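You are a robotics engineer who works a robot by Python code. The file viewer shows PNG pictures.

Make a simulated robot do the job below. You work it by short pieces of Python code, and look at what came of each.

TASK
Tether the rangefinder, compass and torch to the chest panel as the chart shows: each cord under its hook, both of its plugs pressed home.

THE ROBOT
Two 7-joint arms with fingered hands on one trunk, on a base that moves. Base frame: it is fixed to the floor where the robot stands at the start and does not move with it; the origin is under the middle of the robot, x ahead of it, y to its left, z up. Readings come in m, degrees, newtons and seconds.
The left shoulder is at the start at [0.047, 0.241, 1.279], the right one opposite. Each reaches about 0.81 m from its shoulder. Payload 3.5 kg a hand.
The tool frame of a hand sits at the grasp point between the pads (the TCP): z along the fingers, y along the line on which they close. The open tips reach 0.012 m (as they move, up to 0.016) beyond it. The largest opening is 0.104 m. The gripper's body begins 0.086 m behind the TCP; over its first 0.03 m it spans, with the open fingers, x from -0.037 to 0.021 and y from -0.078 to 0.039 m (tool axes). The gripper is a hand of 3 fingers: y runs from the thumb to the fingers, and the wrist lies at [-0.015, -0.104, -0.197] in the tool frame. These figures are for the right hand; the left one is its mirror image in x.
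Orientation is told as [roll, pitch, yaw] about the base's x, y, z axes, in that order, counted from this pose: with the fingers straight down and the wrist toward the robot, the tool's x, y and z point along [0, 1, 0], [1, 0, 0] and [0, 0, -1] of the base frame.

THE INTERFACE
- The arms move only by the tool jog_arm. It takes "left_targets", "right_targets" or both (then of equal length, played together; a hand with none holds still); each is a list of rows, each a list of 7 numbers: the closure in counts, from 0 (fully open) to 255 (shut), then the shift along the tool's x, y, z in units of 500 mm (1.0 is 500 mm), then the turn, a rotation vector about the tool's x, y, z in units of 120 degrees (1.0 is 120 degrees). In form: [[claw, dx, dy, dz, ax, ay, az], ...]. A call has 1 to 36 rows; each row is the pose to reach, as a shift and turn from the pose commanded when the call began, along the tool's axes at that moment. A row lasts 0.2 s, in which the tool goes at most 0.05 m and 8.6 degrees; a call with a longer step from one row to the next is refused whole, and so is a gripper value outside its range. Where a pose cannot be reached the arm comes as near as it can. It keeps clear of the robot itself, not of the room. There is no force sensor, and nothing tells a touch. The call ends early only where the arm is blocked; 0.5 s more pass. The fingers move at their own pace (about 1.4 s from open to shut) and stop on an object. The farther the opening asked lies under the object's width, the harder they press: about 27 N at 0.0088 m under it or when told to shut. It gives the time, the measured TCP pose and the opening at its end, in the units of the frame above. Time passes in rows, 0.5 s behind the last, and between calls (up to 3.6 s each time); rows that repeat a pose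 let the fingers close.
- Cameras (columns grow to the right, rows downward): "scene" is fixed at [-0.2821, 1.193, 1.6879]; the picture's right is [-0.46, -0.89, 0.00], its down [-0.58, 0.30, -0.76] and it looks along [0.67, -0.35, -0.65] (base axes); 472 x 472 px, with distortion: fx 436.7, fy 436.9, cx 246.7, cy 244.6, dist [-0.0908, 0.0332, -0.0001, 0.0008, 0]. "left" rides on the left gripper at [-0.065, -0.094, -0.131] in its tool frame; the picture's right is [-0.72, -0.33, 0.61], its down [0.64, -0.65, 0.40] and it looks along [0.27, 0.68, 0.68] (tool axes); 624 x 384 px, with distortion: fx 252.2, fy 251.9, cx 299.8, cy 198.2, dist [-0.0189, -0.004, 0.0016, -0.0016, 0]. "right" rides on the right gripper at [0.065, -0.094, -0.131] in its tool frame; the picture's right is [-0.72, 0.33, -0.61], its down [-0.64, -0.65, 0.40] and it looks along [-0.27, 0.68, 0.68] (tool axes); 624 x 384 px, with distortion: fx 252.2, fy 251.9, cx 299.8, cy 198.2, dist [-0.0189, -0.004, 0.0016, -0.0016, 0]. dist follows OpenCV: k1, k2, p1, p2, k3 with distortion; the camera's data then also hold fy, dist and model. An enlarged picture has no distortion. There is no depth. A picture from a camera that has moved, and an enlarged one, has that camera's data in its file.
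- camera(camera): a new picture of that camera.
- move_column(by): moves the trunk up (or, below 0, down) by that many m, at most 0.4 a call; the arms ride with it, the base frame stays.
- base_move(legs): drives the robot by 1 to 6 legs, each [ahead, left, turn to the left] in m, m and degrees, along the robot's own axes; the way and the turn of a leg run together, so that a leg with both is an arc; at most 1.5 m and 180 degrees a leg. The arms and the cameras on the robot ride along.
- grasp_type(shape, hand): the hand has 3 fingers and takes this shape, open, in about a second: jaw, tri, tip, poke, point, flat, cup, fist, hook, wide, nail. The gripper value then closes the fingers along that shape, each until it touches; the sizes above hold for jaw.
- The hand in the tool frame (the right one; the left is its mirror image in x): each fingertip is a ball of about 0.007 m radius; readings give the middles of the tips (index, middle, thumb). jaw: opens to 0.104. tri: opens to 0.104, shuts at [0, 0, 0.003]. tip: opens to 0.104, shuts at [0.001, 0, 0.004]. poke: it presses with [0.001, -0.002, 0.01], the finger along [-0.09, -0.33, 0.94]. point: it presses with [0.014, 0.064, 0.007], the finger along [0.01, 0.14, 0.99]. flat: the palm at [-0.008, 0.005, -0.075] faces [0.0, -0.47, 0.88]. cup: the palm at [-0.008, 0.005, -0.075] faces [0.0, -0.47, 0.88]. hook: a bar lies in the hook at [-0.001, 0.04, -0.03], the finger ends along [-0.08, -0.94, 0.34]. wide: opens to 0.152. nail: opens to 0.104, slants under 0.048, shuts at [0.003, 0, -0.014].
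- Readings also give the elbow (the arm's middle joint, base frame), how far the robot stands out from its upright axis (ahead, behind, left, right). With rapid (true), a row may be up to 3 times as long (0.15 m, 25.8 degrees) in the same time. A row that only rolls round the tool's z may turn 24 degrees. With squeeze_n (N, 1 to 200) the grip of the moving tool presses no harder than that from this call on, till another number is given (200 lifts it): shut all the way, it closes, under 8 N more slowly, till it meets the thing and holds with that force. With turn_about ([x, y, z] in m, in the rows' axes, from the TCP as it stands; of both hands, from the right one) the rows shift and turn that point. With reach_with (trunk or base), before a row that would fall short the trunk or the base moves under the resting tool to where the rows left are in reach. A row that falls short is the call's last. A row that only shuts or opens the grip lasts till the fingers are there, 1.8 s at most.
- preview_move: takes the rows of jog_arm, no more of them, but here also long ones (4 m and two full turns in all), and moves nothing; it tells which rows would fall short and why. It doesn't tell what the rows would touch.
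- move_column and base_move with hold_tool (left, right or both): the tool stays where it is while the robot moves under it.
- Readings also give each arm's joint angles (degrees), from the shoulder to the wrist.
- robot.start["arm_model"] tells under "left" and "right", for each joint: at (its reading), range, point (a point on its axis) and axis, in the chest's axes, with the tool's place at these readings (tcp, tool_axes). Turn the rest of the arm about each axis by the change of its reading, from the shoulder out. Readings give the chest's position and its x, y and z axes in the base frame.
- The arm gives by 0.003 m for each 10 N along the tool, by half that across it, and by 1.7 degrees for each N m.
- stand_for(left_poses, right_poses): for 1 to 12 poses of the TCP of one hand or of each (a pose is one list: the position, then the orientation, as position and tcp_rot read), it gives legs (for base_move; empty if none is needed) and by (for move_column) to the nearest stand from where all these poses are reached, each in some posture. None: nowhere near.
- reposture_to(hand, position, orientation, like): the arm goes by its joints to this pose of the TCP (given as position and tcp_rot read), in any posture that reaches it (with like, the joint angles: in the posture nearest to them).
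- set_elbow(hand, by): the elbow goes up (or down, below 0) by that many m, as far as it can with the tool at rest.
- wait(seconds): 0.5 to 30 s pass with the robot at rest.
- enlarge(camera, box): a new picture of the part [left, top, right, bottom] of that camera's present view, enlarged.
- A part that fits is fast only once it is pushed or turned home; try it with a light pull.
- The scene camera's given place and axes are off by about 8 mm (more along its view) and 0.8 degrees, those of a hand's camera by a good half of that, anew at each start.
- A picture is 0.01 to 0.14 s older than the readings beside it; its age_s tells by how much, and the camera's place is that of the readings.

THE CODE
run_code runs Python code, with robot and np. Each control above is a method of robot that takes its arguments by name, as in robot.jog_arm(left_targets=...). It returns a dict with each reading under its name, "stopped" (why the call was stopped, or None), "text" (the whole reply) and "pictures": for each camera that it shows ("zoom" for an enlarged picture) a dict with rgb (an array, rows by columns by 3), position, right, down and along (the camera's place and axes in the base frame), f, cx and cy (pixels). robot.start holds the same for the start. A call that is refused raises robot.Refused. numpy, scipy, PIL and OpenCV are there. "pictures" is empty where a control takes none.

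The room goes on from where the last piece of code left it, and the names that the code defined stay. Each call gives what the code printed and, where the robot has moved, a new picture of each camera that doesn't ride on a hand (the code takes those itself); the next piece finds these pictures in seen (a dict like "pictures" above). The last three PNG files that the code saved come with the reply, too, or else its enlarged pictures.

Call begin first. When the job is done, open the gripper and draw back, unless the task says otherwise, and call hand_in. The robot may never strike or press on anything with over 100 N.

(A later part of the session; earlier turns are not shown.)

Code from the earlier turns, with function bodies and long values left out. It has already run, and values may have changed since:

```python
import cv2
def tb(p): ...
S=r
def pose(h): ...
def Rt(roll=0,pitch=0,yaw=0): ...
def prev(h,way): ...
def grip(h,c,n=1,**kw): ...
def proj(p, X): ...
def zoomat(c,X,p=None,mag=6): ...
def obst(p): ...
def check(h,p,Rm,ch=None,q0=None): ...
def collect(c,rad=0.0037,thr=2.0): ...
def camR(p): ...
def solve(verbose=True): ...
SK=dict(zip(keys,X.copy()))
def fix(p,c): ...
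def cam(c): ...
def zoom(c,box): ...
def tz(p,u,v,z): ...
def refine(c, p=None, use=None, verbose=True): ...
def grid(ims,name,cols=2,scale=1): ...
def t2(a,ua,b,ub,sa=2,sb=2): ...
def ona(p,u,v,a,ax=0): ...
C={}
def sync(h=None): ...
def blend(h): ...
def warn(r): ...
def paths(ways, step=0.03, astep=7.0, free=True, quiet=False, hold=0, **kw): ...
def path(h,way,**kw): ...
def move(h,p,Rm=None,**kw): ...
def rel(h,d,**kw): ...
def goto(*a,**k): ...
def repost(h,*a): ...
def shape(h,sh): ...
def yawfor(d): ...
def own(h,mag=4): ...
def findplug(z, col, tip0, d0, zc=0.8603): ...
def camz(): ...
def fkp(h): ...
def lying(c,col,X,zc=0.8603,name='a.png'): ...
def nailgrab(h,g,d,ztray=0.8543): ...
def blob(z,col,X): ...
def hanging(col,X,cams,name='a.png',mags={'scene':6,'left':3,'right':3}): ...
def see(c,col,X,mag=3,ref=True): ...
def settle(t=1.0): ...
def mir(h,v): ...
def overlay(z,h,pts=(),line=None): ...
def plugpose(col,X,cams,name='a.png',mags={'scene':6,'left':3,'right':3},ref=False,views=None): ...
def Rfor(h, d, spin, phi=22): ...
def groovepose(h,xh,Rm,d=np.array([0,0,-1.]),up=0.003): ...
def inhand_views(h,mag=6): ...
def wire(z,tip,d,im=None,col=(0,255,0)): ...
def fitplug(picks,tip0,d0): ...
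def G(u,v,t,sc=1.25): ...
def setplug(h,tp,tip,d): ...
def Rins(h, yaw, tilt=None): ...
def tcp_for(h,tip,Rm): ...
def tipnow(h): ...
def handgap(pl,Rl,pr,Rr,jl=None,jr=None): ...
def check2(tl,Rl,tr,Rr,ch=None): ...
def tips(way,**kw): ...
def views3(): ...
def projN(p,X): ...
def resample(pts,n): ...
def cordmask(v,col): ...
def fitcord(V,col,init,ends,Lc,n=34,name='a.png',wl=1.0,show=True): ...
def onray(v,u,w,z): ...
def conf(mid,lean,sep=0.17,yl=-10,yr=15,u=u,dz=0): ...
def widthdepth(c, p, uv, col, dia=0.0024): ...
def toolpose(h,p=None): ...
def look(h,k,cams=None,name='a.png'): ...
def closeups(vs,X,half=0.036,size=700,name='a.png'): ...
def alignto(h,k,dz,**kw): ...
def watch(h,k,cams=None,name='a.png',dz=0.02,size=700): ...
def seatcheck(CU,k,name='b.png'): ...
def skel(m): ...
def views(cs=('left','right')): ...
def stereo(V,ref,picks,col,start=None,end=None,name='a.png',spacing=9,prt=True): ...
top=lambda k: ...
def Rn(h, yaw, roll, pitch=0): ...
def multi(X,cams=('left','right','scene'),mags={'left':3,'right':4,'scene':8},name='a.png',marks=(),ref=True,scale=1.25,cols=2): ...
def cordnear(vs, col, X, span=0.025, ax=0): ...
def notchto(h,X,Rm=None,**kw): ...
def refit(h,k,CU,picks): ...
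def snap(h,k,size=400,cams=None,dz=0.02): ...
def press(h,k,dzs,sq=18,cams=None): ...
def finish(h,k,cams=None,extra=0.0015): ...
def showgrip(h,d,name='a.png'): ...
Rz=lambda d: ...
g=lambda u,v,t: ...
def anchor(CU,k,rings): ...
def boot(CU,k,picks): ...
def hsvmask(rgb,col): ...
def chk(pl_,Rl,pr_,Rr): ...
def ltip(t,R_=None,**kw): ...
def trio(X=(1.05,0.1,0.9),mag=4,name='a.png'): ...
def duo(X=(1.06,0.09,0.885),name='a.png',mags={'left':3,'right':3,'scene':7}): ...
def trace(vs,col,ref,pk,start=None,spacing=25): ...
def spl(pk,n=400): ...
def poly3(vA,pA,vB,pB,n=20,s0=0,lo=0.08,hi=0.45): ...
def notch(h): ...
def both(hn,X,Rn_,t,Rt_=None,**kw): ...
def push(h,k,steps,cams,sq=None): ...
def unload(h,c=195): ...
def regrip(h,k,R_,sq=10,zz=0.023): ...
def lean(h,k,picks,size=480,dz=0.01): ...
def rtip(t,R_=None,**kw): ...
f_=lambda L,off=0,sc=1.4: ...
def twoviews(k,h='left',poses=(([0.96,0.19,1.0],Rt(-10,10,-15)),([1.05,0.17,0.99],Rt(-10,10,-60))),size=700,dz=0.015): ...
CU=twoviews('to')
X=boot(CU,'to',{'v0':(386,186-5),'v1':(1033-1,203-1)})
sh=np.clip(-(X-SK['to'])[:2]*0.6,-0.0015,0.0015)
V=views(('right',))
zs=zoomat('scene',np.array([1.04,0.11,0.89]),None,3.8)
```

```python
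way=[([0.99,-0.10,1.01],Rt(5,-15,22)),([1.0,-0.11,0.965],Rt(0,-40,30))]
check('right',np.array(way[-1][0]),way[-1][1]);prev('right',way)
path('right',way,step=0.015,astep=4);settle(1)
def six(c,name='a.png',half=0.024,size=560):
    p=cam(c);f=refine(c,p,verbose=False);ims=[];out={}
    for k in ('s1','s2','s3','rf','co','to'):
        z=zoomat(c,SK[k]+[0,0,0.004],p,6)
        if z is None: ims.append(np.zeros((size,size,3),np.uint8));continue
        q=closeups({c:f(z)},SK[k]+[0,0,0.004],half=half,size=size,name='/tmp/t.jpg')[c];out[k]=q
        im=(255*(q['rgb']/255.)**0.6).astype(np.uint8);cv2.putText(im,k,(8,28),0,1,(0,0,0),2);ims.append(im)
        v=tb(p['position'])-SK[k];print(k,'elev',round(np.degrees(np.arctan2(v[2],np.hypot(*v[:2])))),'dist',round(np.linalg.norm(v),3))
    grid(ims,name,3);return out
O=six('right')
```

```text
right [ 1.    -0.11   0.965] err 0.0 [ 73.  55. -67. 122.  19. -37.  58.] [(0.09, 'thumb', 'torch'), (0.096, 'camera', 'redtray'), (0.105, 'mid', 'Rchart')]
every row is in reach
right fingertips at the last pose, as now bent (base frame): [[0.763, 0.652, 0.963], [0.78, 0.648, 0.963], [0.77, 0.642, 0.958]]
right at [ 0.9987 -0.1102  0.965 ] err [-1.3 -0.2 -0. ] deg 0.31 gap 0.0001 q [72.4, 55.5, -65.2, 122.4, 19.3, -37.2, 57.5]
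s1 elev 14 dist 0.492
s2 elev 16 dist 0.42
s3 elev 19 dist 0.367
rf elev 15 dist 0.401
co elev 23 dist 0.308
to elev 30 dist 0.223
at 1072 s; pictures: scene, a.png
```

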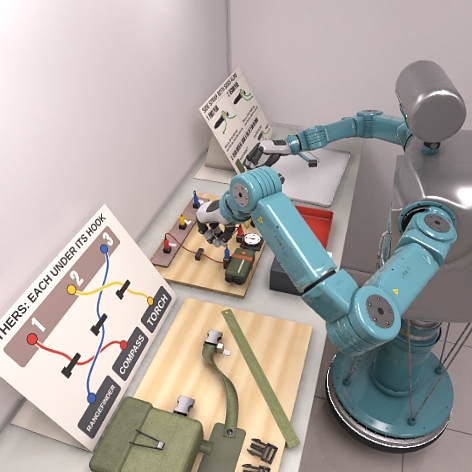

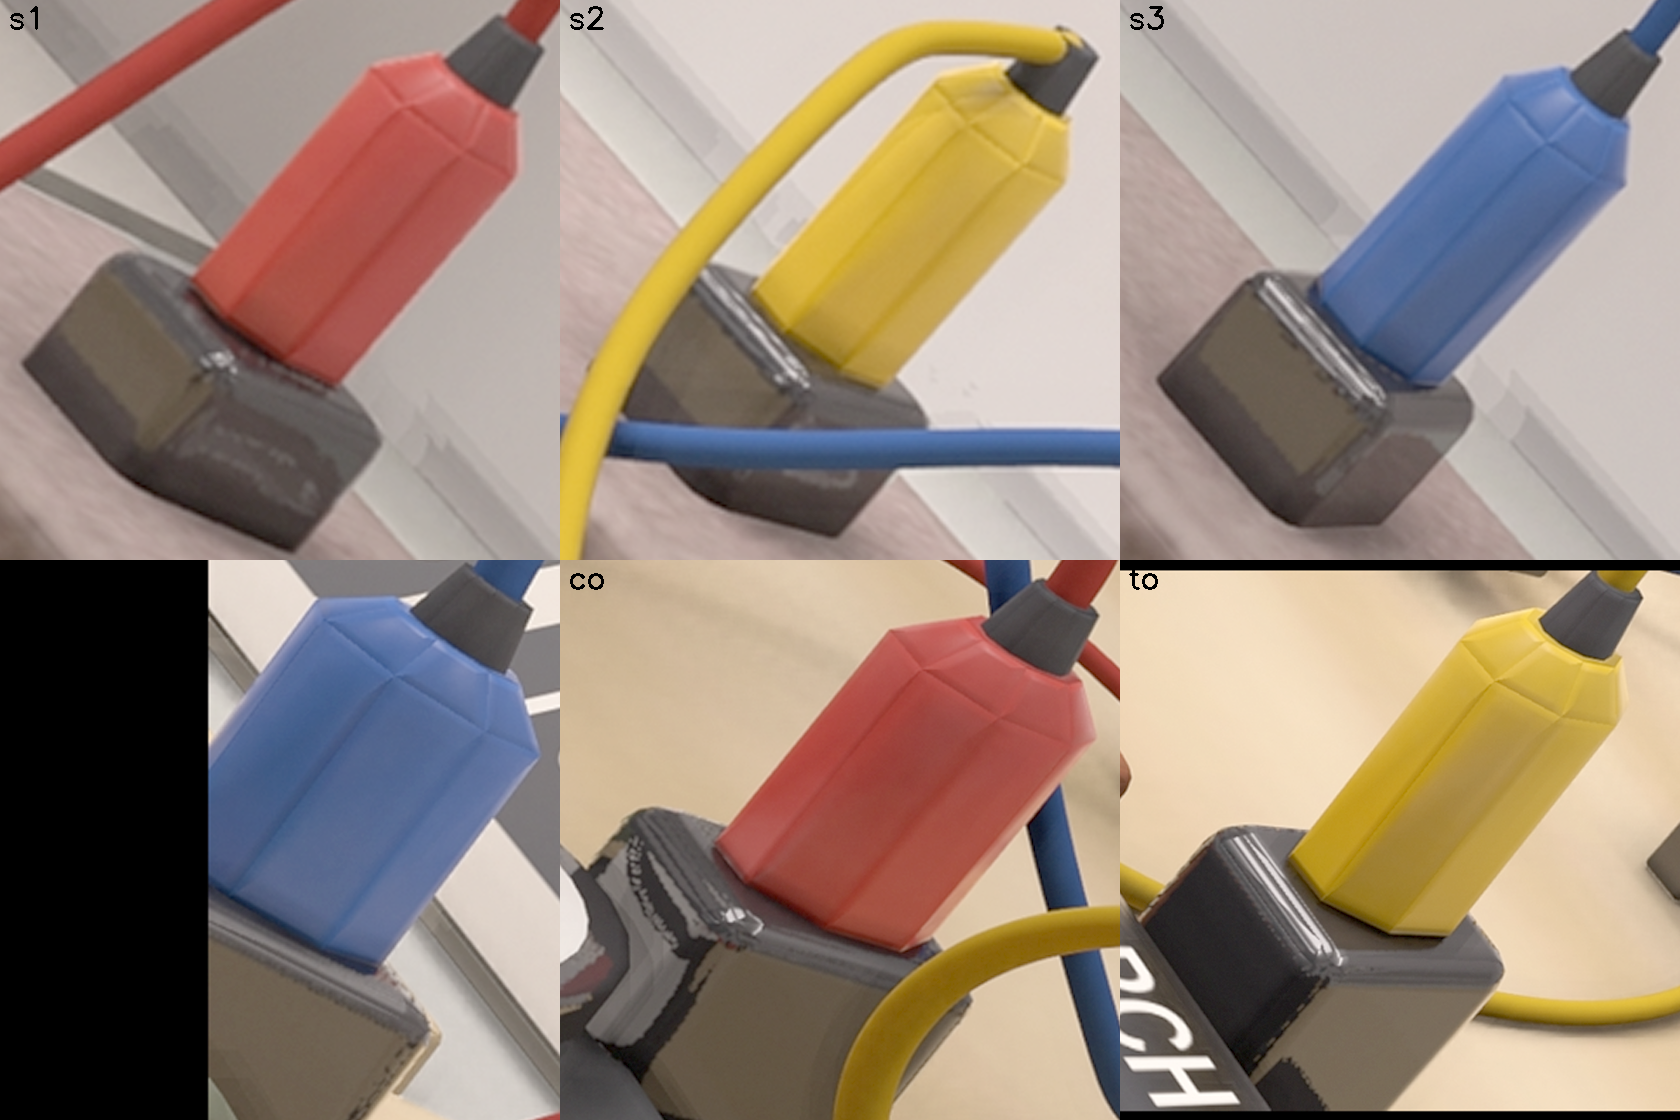

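```python
def rings(O,name='a.png'):
    ims=[]
    for k,q in O.items():
        im=(255*(q['rgb']/255.)**0.55).astype(np.uint8);v=tb(q['position'])-SK[k];az=np.arctan2(v[1],v[0])
        for dz,col in ((0,(0,255,0)),(0.025,(0,255,255))):
            for t in np.linspace(-1.5,1.5,13)+az:
                u,w=proj(q,SK[k]+[0.0063*np.cos(t),0.0063*np.sin(t),dz]);cv2.circle(im,(int(round(u)),int(round(w))),1,col,-1)
        u0=proj(q,SK[k]);u1=proj(q,SK[k]+[0,0,0.001]);cv2.putText(im,'%s %.1f px/mm'%(k,np.linalg.norm(u1-u0)),(8,28),0,0.8,(0,0,0),2);ims.append(im)
    grid(ims,name,3)
rings(O)
```

```text
at 1072 s; pictures: a.png
```

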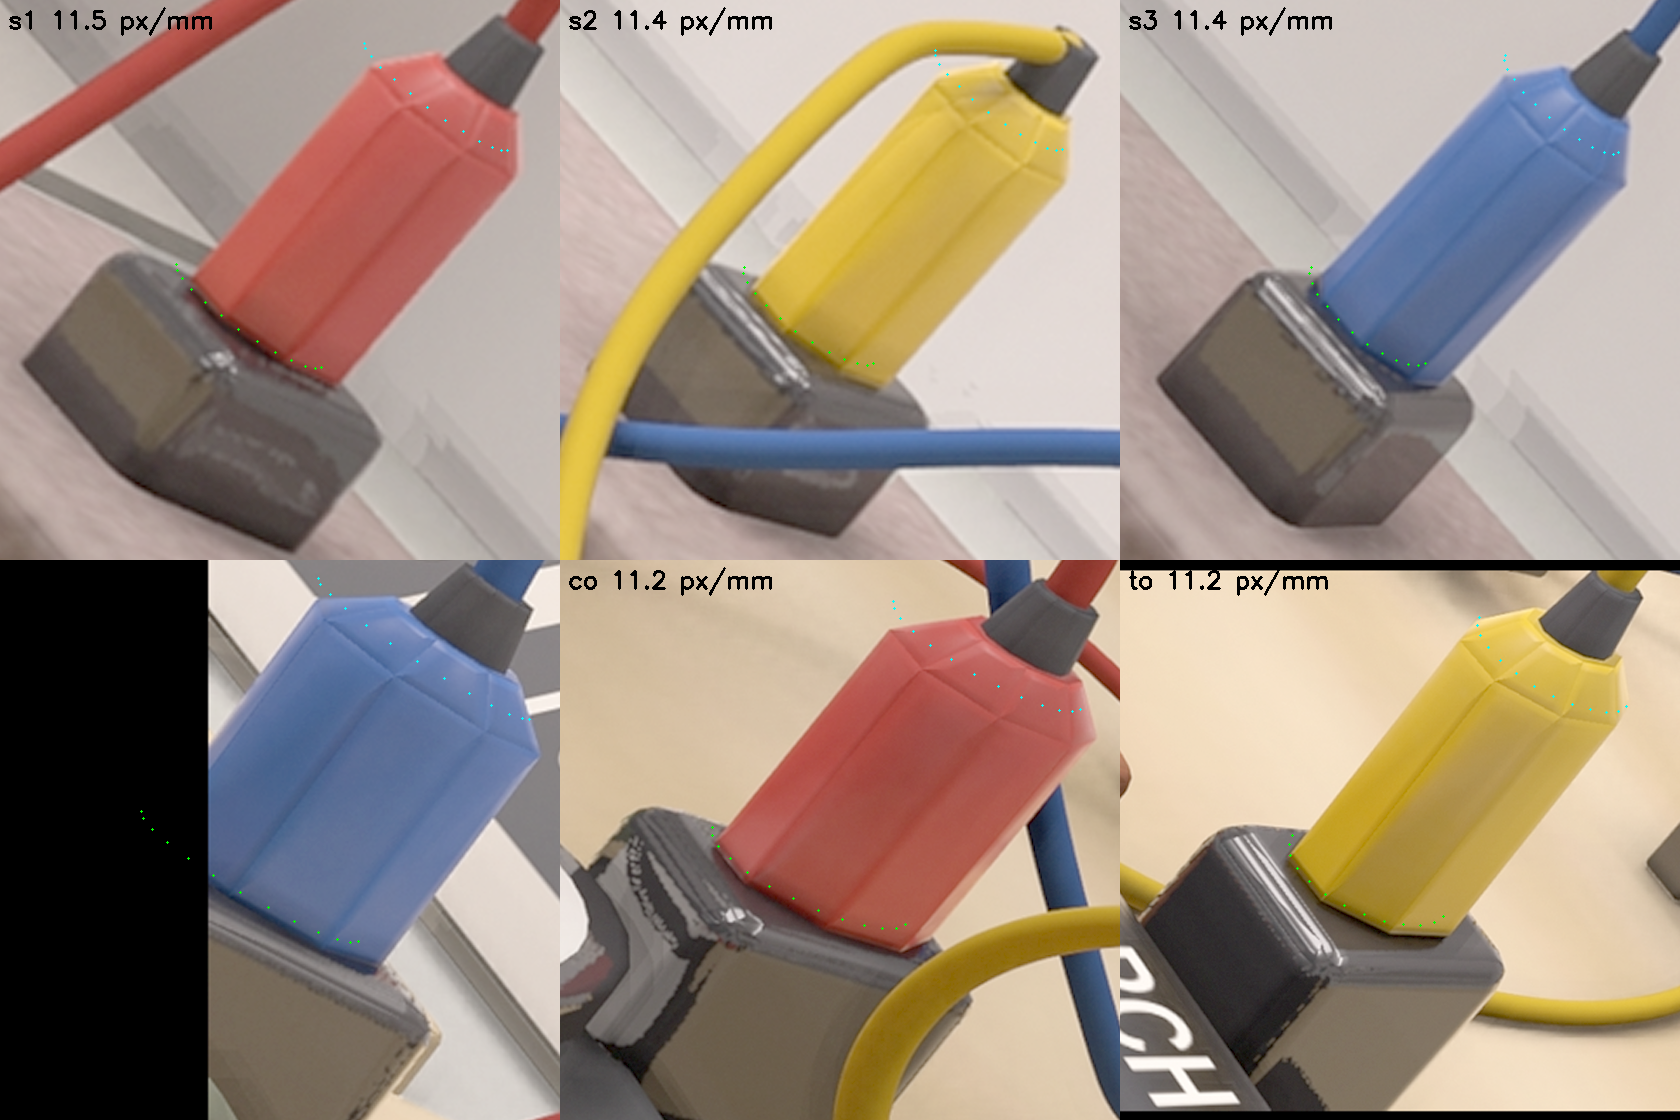

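```python
path('right',[([0.99,-0.10,1.02],Rt(5,-15,22)),([0.98,-0.03,1.05],Rt(10,10,15))],step=0.015,astep=4)
goto(0.405,0.12)
move('right',[1.0,0.02,1.03],Rt(10,10,15),step=0.02)
for yw in (-40,-50,-60):
    R_=Rt(-4,0,yw);chk(SK['s1']+[0,0,0.0265],R_,pose('right')[0],pose('right')[1]);chk(SK['s1']+[0,0.02,0.10],R_,pose('right')[0],pose('right')[1])
settle(0.5)
vs=multi(SK['s1']+[-0.03,0,0.02],cams=('right','scene'),mags={'left':2,'right':4,'scene':9},scale=1.4)
```

```text
right at [ 0.9793 -0.0296  1.0501] err [-0.7  0.4  0.1] deg 0.22 gap 0.0001 q [109.4, 21.9, -70.4, 84.9, 79.9, -88.1, 50.5]
base [ 0.4066  0.1173 -0.7   ]
right at [1.0025 0.0198 1.0299] err [ 2.5 -0.2 -0.1] deg 0.0 gap 0.0001 q [106.2, 27.1, -69.6, 82.2, 79.5, -85.7, 42.1]
L 0.0 [100.   7. -75.  25.  94. -62. -25.] [(0.04, 'flange', 'Lchart'), (0.047, 'palm2', 'Lchart')] 
R 0.0 [106.  27. -70.  82.  80. -86.  42.] [(0.154, 'mid', 'torch'), (0.166, 'thumb', 'torch')] gap (0.185, 'camera', 'knuck')
L 0.001 [109.   3. -72.  11.  96. -70. -32.] [(0.05, 'knuck', 'wall'), (0.053, 'palm2', 'Lchart')] 
R 0.0 [106.  27. -70.  82.  80. -86.  42.] [(0.154, 'mid', 'torch'), (0.166, 'thumb', 'torch')] gap (0.201, 'camera', 'knuck')
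L 0.014 [100.   8. -75.  23. 101. -65. -38.] [(0.029, 'flange', 'Lchart'), (0.038, 'wrist', 'Lchart')] 
R 0.0 [106.  27. -70.  82.  80. -86.  42.] [(0.154, 'mid', 'torch'), (0.166, 'thumb', 'torch')] gap (0.202, 'camera', 'knuck')
L 0.017 [107.   8. -73.  20. 100. -73. -38.] [(0.045, 'palm2', 'Lchart'), (0.048, 'flange', 'Lchart')] 
R 0.0 [106.  27. -70.  82.  80. -86.  42.] [(0.154, 'mid', 'torch'), (0.166, 'thumb', 'torch')] gap (0.198, 'knuck', 'knuck')
L 0.03 [100.   8. -74.  22. 104. -70. -49.] [(0.02, 'flange', 'Lchart'), (0.022, 'wrist', 'Lchart')] 
R 0.0 [106.  27. -70.  82.  80. -86.  42.] [(0.154, 'mid', 'torch'), (0.166, 'thumb', 'torch')] gap (0.196, 'knuck', 'knuck')
L 0.033 [107.   8. -72.  19. 103. -77. -48.] [(0.036, 'flange', 'Lchart'), (0.038, 'palm2', 'Lchart')] 
R 0.0 [106.  27. -70.  82.  80. -86.  42.] [(0.154, 'mid', 'torch'), (0.166, 'thumb', 'torch')] gap (0.192, 'knuck', 'knuck')
at 1078 s; pictures: scene, a.png
```

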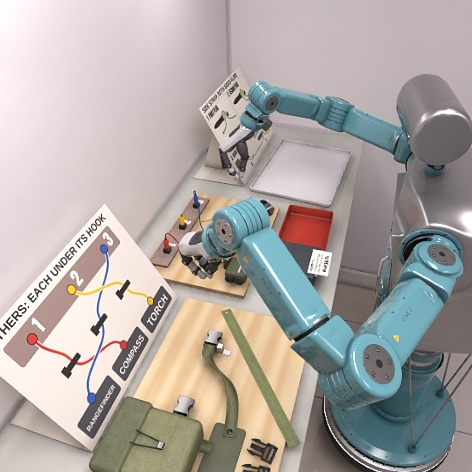

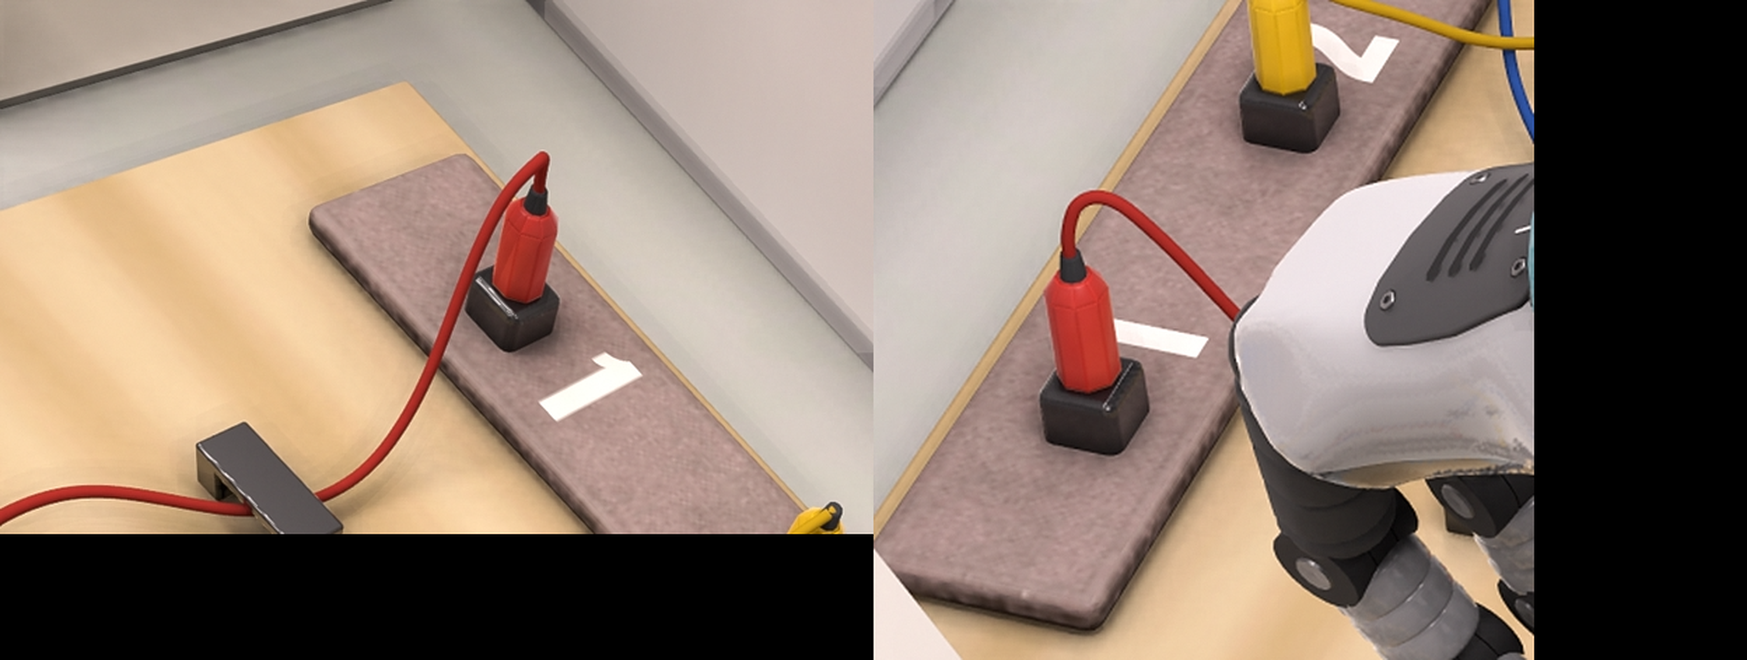

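```python
R_=Rt(-3,-4,-28)
for dz in (0.0265,0.06,0.10): check('left',SK['s1']+[0,0,dz],R_)
grip('left',195)
path('left',[([0.93,0.28,1.07],Rt(-8,0,-15)),(SK['s1']+[-0.04,0.0,0.13],R_),(SK['s1']+[0.002,0.004,0.085],R_)],step=0.02)
move('left',SK['s1']+[0.002,0.004,0.05],R_,step=0.008);settle(0.5)
CU=watch('left','s1',cams=('right','scene','left'),size=600,dz=0.035)
```

```text
left [1.144 0.221 0.918] err 0.0 [ 99.  18. -79.  50.  80. -54.   5.] [(0.054, 'knuck', 'wall'), (0.057, 'palm2', 'Lchart'), (0.058, 'flange', 'Lchart')]
left [1.144 0.221 0.952] err 0.0 [102.  18. -78.  50.  81. -57.   5.] [(0.054, 'knuck', 'wall'), (0.063, 'mid', 'wall'), (0.066, 'palm2', 'Lchart')]
left [1.144 0.221 0.992] err 0.0 [105.  17. -76.  47.  83. -61.   4.] [(0.054, 'knuck', 'wall'), (0.063, 'mid', 'wall'), (0.08, 'palm2', 'Lchart')]
left gap 0.0245 [[-0.0091, 0.0189, 0.0045], [0.0096, 0.019, 0.0038], [0.0001, -0.0201, 0.003]]
left at [1.1444 0.2282 0.975 ] err [-1.6  2.8 -1.7] deg 0.36 gap 0.0246 q [103.6, 17.4, -75.4, 47.7, 81.1, -60.7, 3.6]
left at [1.1465 0.2251 0.9421] err [ 0.5 -0.3  0.4] deg 0.3 gap 0.0246 q [100.1, 17.5, -75.4, 48.1, 79.7, -57.7, 3.1]
at 1086 s; pictures: scene, a.png
```

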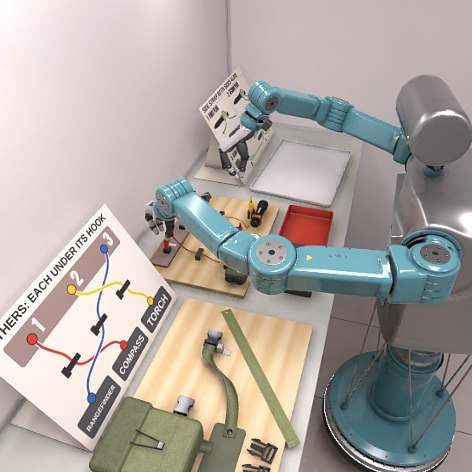

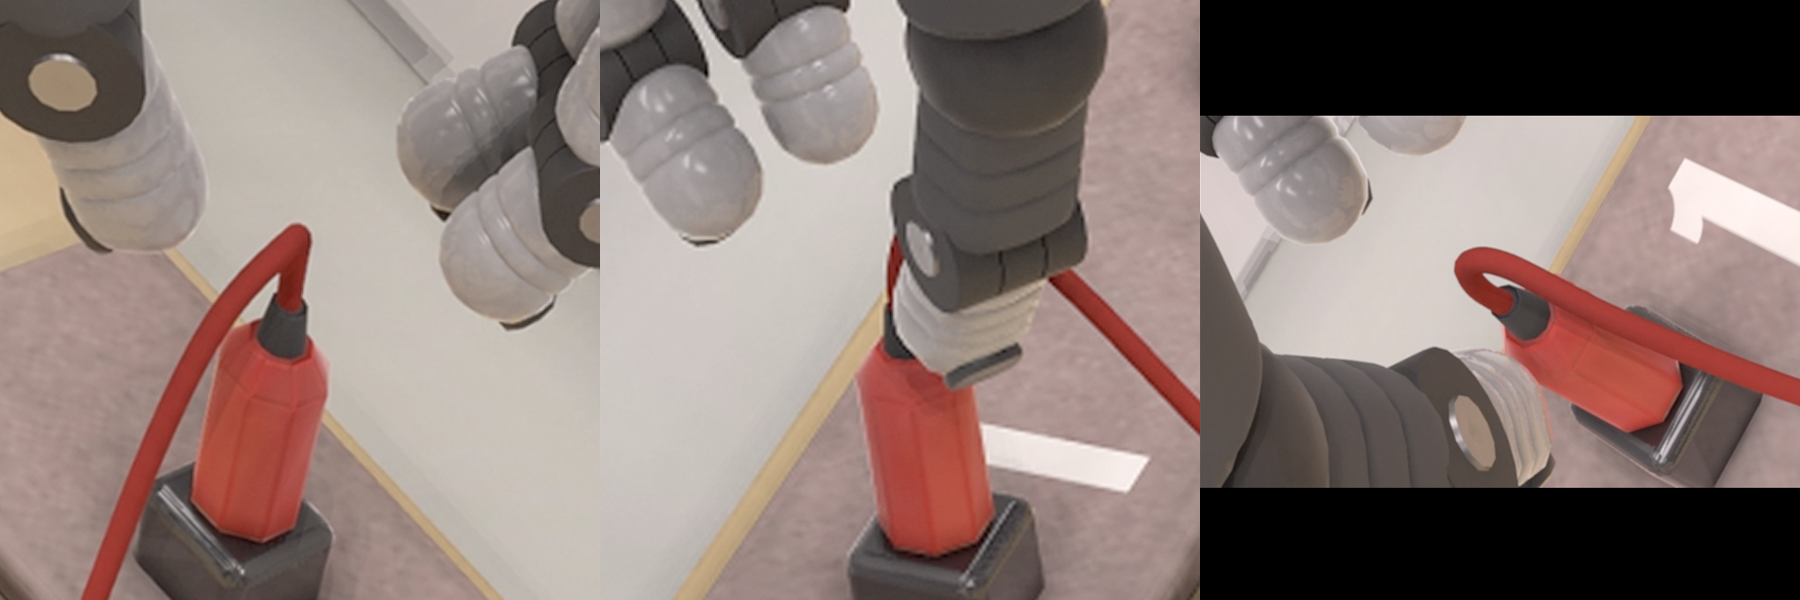

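```python
tp=SK['s1']+[-0.0012,0,0.021]-R_@np.array([0,0,0.0035])
move('left',tp+[0,0.002,0.01],R_,step=0.005);move('left',tp,R_,step=0.003);move('left',tp,R_)
b0=snap('left','s1',cams=('right','scene'),dz=0.01)
grip('left',255,squeeze_n=10);settle(0.7);print(np.round((fkp('left')-C['left'][0])*1000,1),S['left_fingertips'])
push('left','s1',[-0.002,-0.002,-0.0015],('right','scene'))
grid(b0,'b.png',2,1.2)
```

```text
left at [1.1442 0.2226 0.9263] err [ 1.5 -1.1  0.1] deg 0.3 gap 0.0246 q [98.9, 18.6, -77.9, 50.7, 79.8, -55.3, 5.1]
left at [1.1438 0.222  0.9166] err [1.  0.4 0.4] deg 0.25 gap 0.0246 q [97.8, 18.7, -77.7, 50.8, 79.4, -54.1, 5.1]
left at [1.1437 0.2218 0.9167] err [1.  0.2 0.5] deg 0.25 gap 0.0246 q [97.8, 18.7, -77.7, 50.9, 79.5, -54.1, 5.1]
left gap 0.006 [[-0.0088, 0.0062, 0.004], [0.0081, 0.0109, 0.0042], [-0.0005, -0.0155, 0.0028]]
[ 0.4 -0.7 -0.1] [[-0.0094, 0.0048, 0.0034], [0.0095, 0.009, 0.0045], [0.0001, -0.0122, 0.0032]]
[0.5 0.9 0.3] z 0.9147 [[-0.0091, 0.0052, 0.0031], [0.0081, 0.0099, 0.0038], [0.0001, -0.0122, 0.0032]]
[0.9 0.7 3.2] z 0.9155 [[-0.0091, 0.0052, 0.0031], [0.0081, 0.0099, 0.0038], [0.0001, -0.0122, 0.0032]]
[0.5 0.2 2.5] z 0.9133 [[-0.0091, 0.0052, 0.0031], [0.0086, 0.01, 0.0031], [-0.0006, -0.0113, 0.0025]]
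at 1094 s; pictures: scene, a.png, b.png
```

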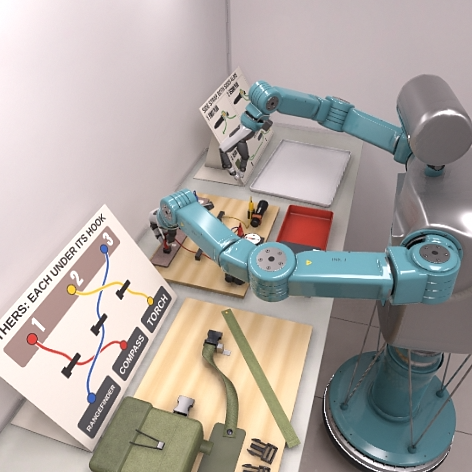

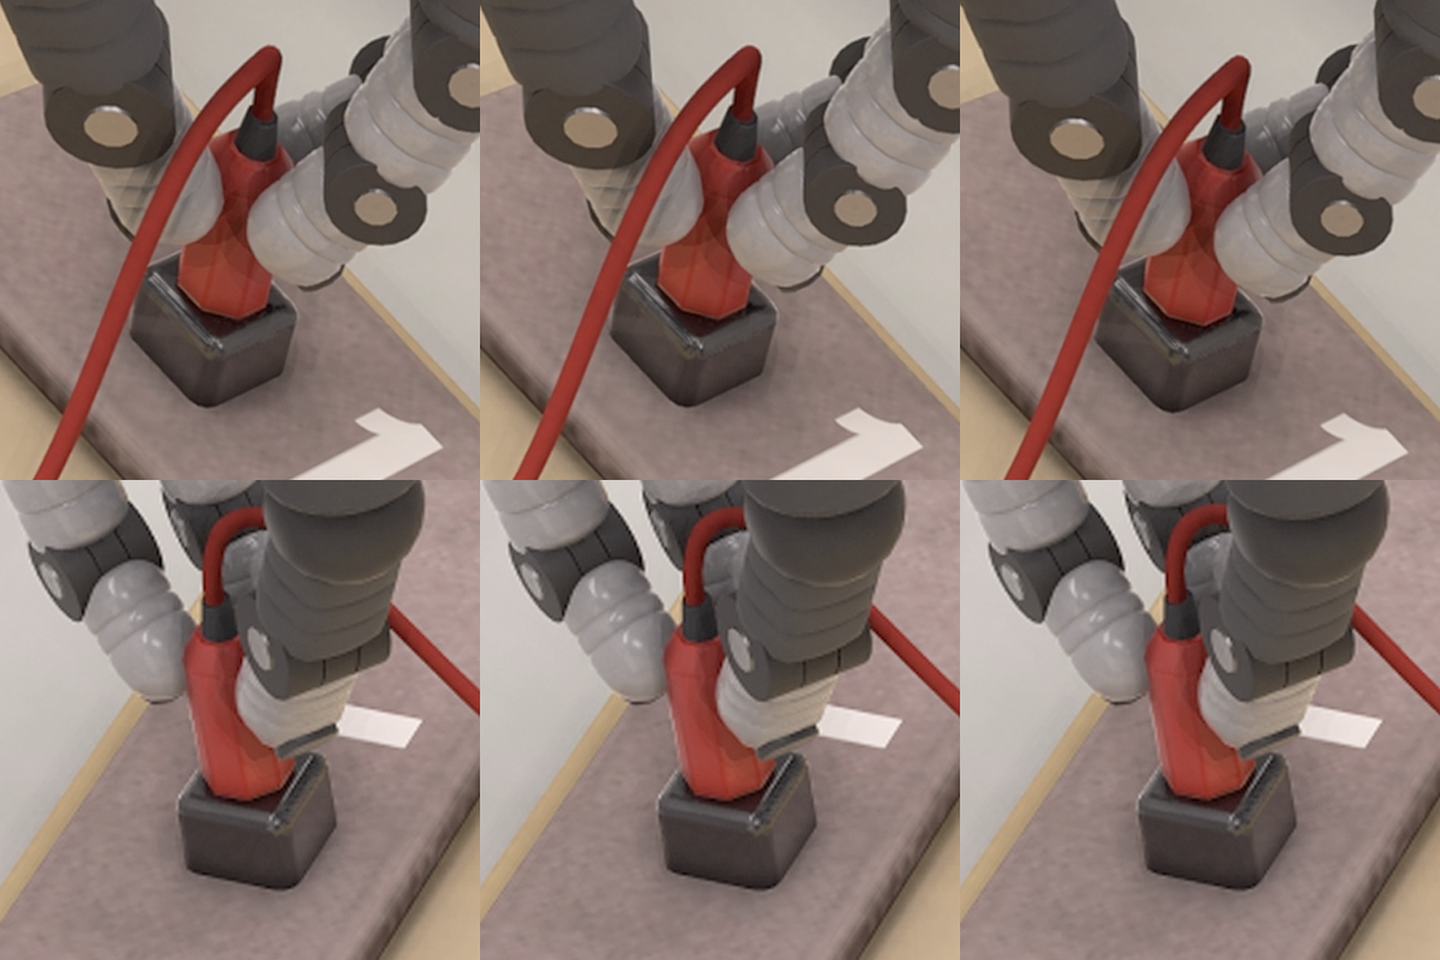

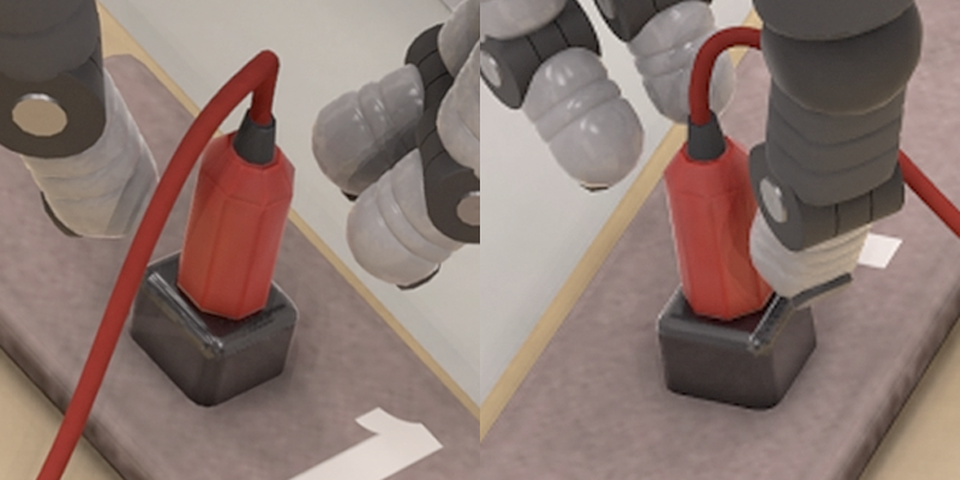

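```python
push('left','s1',[[-0.0008,0,-0.0012],[-0.0005,0,-0.0012],-0.001],('right','scene'))
```

```text
[ 0.8 -0.6  3.4] z 0.913 [[-0.0076, 0.0059, 0.0035], [0.0086, 0.01, 0.0031], [-0.0006, -0.0113, 0.0025]]
[ 1.2 -0.2  4.7] z 0.9131 [[-0.0076, 0.0059, 0.0035], [0.0086, 0.01, 0.0031], [-0.0006, -0.0113, 0.0025]]
[ 1.  -0.8  4.8] z 0.9122 [[-0.0076, 0.0059, 0.0035], [0.0086, 0.01, 0.0031], [-0.0006, -0.0113, 0.0025]]
at 1097 s; pictures: scene, a.png
```

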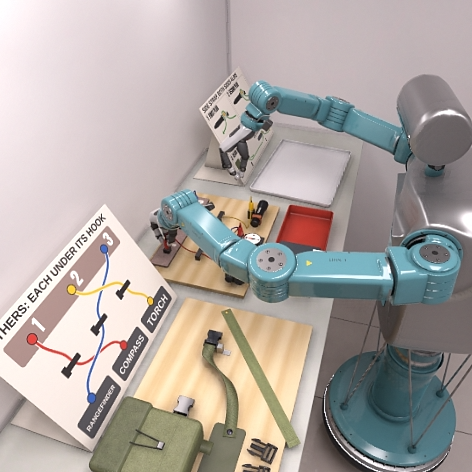

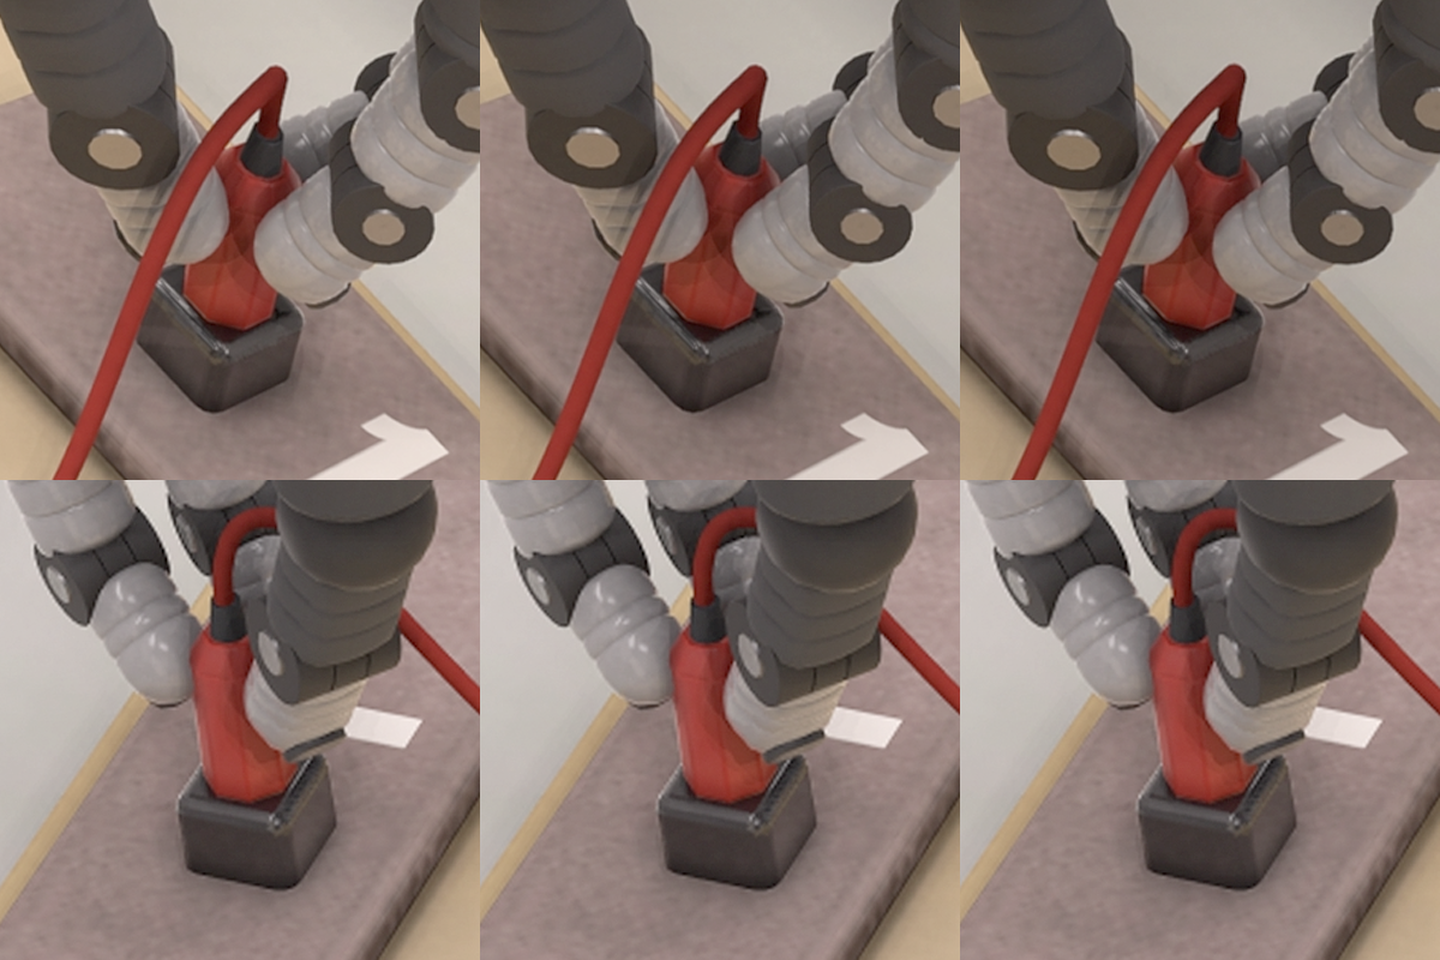

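```python
e=fkp('left')-C['left'][0]
rel('left',list(e*0.7),step=0.003,free=False,quiet=True,squeeze_n=3);settle(0.3);grip('left',195);settle(0.3)
rel('left',[0.001,0.003,0.03],step=0.01,quiet=True);rel('left',[0,0.003,0.04],step=0.01,quiet=True)
path('left',[(SK['s1']+[-0.05,0.0,0.14],R_),([0.92,0.33,1.10],Rt(-10,0,-10))],step=0.02)
way=[([0.99,-0.09,1.02],Rt(5,-15,22)),([1.0,-0.11,0.965],Rt(0,-40,30))]
check('right',np.array(way[-1][0]),way[-1][1])
path('right',way,step=0.015,astep=4);settle(1)
O=six('right','/tmp/t.jpg');rings(O)
```

```text
Traceback (most recent call last):
  File "code224", line 2, in <module>
    rel('left',list(e*0.7),step=0.003,free=False,quiet=True,squeeze_n=3);settle(0.3);grip('left',195);settle(0.3)
                                                                         ~~~~~~^^^^^
  File "code50", line 2, in settle
    def settle(t=1.0): upd(robot.wait(seconds=t))
                           ~~~~~~~~~~^^^^^^^^^^^
Refused: 0.3 is not a number from 0.5 to 30
at 1098 s; pictures: scene
```

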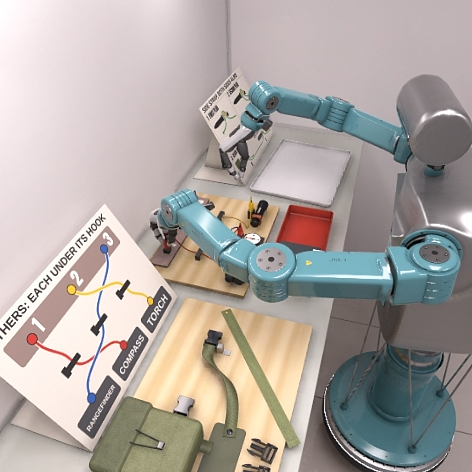

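```python
grip('left',195);settle(0.5)
rel('left',[0.001,0.003,0.03],step=0.01,quiet=True);rel('left',[0,0.003,0.04],step=0.01,quiet=True)
path('left',[(SK['s1']+[-0.05,0.0,0.14],R_),([0.92,0.33,1.10],Rt(-10,0,-10))],step=0.02)
way=[([0.99,-0.09,1.02],Rt(5,-15,22)),([1.0,-0.11,0.965],Rt(0,-40,30))]
check('right',np.array(way[-1][0]),way[-1][1])
path('right',way,step=0.015,astep=4);settle(1)
O=six('right','/tmp/t.jpg');rings(O)
```

```text
left gap 0.0232 [[-0.0087, 0.0193, 0.0049], [0.009, 0.0201, 0.0037], [-0.0002, -0.0204, 0.0027]]
left at [0.9199 0.3293 1.0977] err [-0.1 -0.7 -2.3] deg 0.36 gap 0.0237 q [116.0, 58.3, -68.8, 112.6, 87.8, -85.2, 50.4]
right [ 1.    -0.11   0.965] err 0.0 [ 70.  70. -63. 117.  36. -20.  44.] [(0.09, 'thumb', 'torch'), (0.096, 'camera', 'redtray'), (0.105, 'mid', 'Rchart')]
right at [ 0.9993 -0.1097  0.9651] err [-0.7  0.3  0.1] deg 0.2 gap 0.0001 q [66.4, 69.2, -58.8, 117.1, 37.9, -20.4, 41.0]
s1 elev 14 dist 0.492
s2 elev 16 dist 0.42
s3 elev 19 dist 0.367
rf elev 15 dist 0.4
co elev 22 dist 0.307
to elev 29 dist 0.223
at 1110 s; pictures: scene, a.png
```

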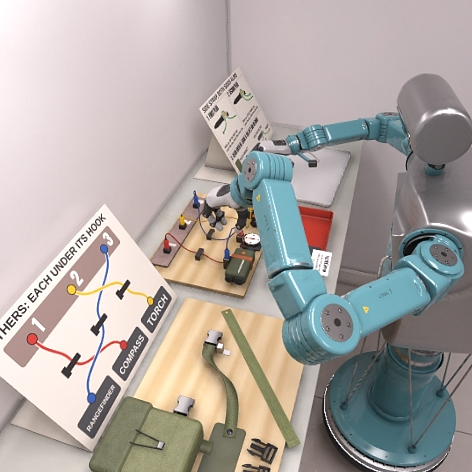

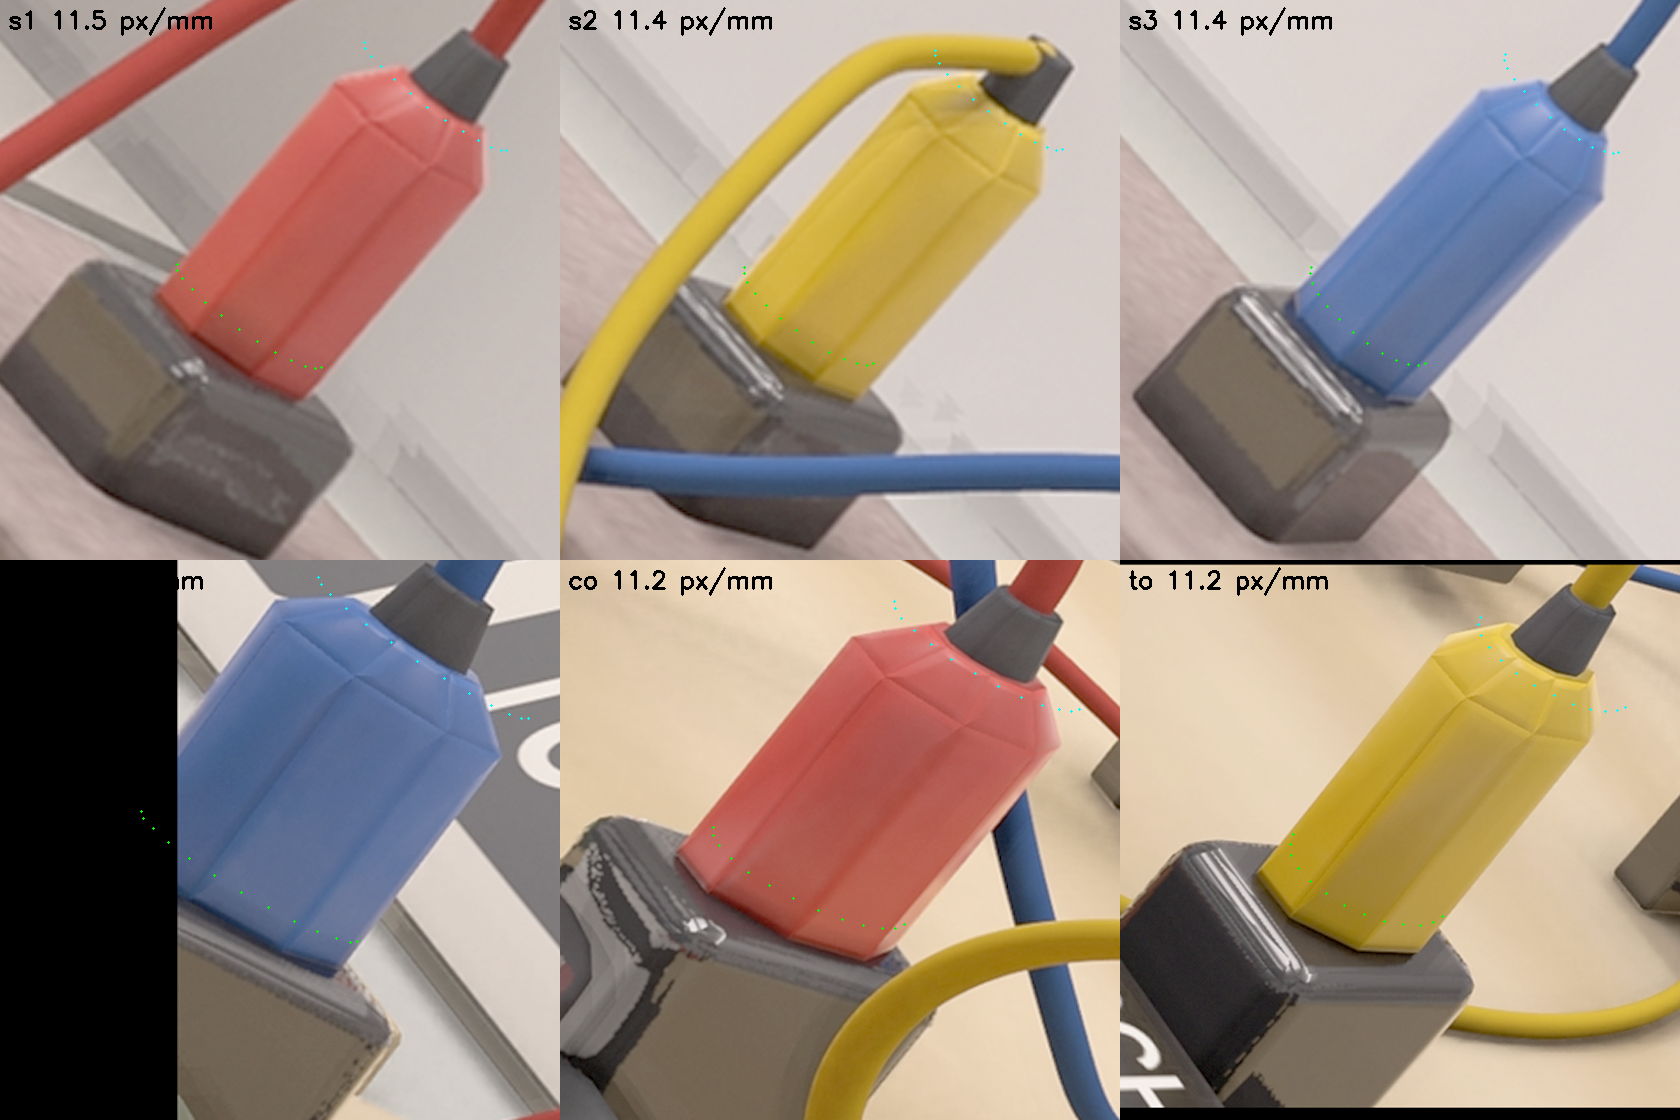

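```python
R_=Rt(3,-3,5)
for dz in (0.0245,0.1): check('right',SK['s3']+[0,0,dz],R_)
path('right',[([0.99,-0.09,1.02],Rt(5,-15,22)),(SK['s3']+[-0.05,-0.01,0.13],R_)],step=0.015,astep=4)
grip('right',195)
move('left',[0.98,0.2,1.03],Rt(-10,10,-20),step=0.02)
path('right',[(SK['s3']+[0,-0.008,0.085],R_),(SK['s3']+[0,-0.006,0.045],R_)],step=0.008)
tp=SK['s3']+[-0.0003,0,0.021]-R_@np.array([0,0,0.0035])
move('right',tp+[0,-0.002,0.008],R_,step=0.005);move('right',tp,R_,step=0.003);move('right',tp,R_);settle(0.5)
CU=watch('right','s3',cams=('left','scene','right'),size=600,dz=0.02)
```

```text
right [1.145 0.003 0.916] err 0.0 [ 94.  13. -68.  53.  52. -64.  34.] [(0.051, 'knuck', 'wall'), (0.064, 'mid', 'wall'), (0.071, 'mid', 'board')]
right [1.145 0.003 0.992] err 0.0 [102.  12. -68.  50.  58. -70.  31.] [(0.051, 'knuck', 'wall'), (0.064, 'mid', 'wall'), (0.09, 'palm', 'wall')]
right at [ 1.0952 -0.0071  1.0216] err [-0.1  0.2 -0.3] deg 0.25 gap 0.0001 q [105.8, 22.9, -72.9, 71.4, 62.6, -76.4, 42.1]
right gap 0.0254 [[0.0095, 0.0195, 0.0031], [-0.0089, 0.0189, 0.0038], [0.0, -0.0202, 0.0024]]
left at [0.9797 0.1994 1.0296] err [-0.3 -0.6 -0.4] deg 0.14 gap 0.0237 q [110.7, 31.0, -76.6, 88.9, 85.6, -81.2, 44.1]
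right at [ 1.1446 -0.0031  0.9368] err [-0.7  0.3 -0.1] deg 0.31 gap 0.0257 q [99.2, 15.4, -76.3, 53.8, 60.4, -62.9, 35.4]
right at [1.1453 0.0019 0.9234] err [ 0.4  1.4 -1. ] deg 0.31 gap 0.0257 q [98.0, 15.0, -76.6, 54.0, 59.3, -62.0, 36.3]
right at [1.1447 0.0022 0.9174] err [-0.2 -0.2  1. ] deg 0.31 gap 0.0257 q [97.3, 15.0, -76.7, 54.2, 58.8, -61.4, 36.7]
right at [1.1437 0.0016 0.916 ] err [-1.2 -0.8 -0.4] deg 0.51 gap 0.0257 q [97.3, 14.9, -77.1, 54.3, 58.0, -61.6, 37.6]
at 1123 s; pictures: scene, a.png
```

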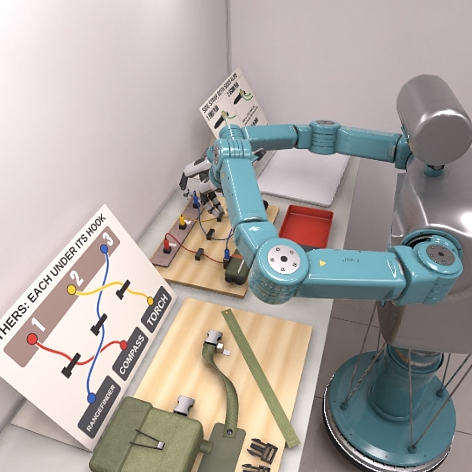

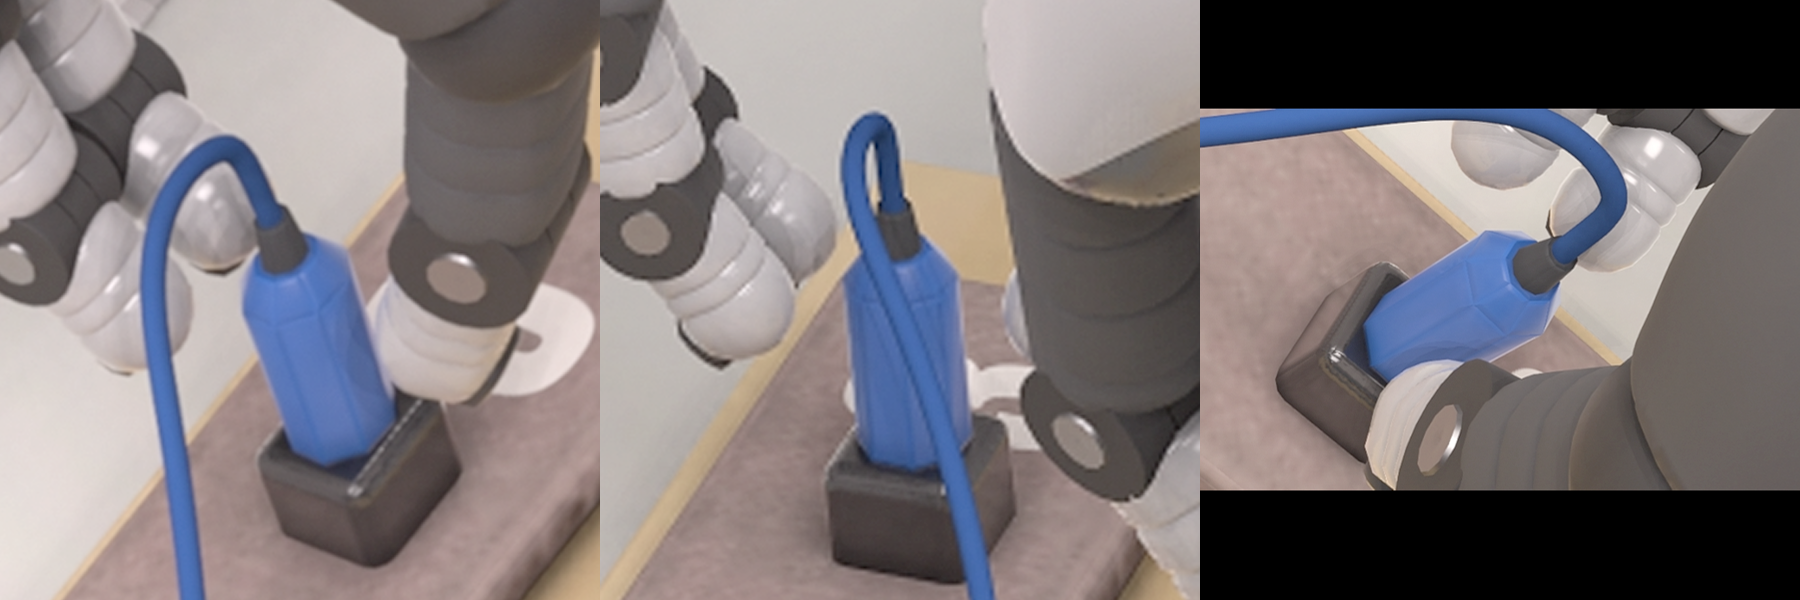

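```python
b0=snap('right','s3',cams=('left','scene'),dz=0.01)
grip('right',255,squeeze_n=10);settle(0.7);print(np.round((fkp('right')-C['right'][0])*1000,1),S['right_fingertips'])
push('right','s3',[-0.004,-0.002,-0.0015],('left','scene'))
grid(b0,'b.png',2,1.2)
```

```text
right gap 0.0075 [[0.009, 0.0097, 0.0045], [-0.0085, 0.0088, 0.0041], [-0.0001, -0.0111, 0.0032]]
[ 0.1 -0.6  0.2] [[0.0089, 0.0102, 0.0033], [-0.008, 0.0099, 0.0045], [0.0009, -0.0109, 0.0033]]
[-0.  -0.3  3. ] z 0.9153 [[0.0087, 0.0093, 0.0045], [-0.0083, 0.0096, 0.0042], [0.0013, -0.0096, 0.0034]]
[0.3 0.2 5.2] z 0.9155 [[0.0087, 0.0093, 0.0045], [-0.0083, 0.0096, 0.0042], [-0.0002, -0.0104, 0.0023]]
[-0.3 -0.7  6. ] z 0.9149 [[0.0087, 0.0093, 0.0045], [-0.0083, 0.0096, 0.0042], [-0.0003, -0.0108, 0.0023]]
at 1129 s; pictures: scene, a.png, b.png
```

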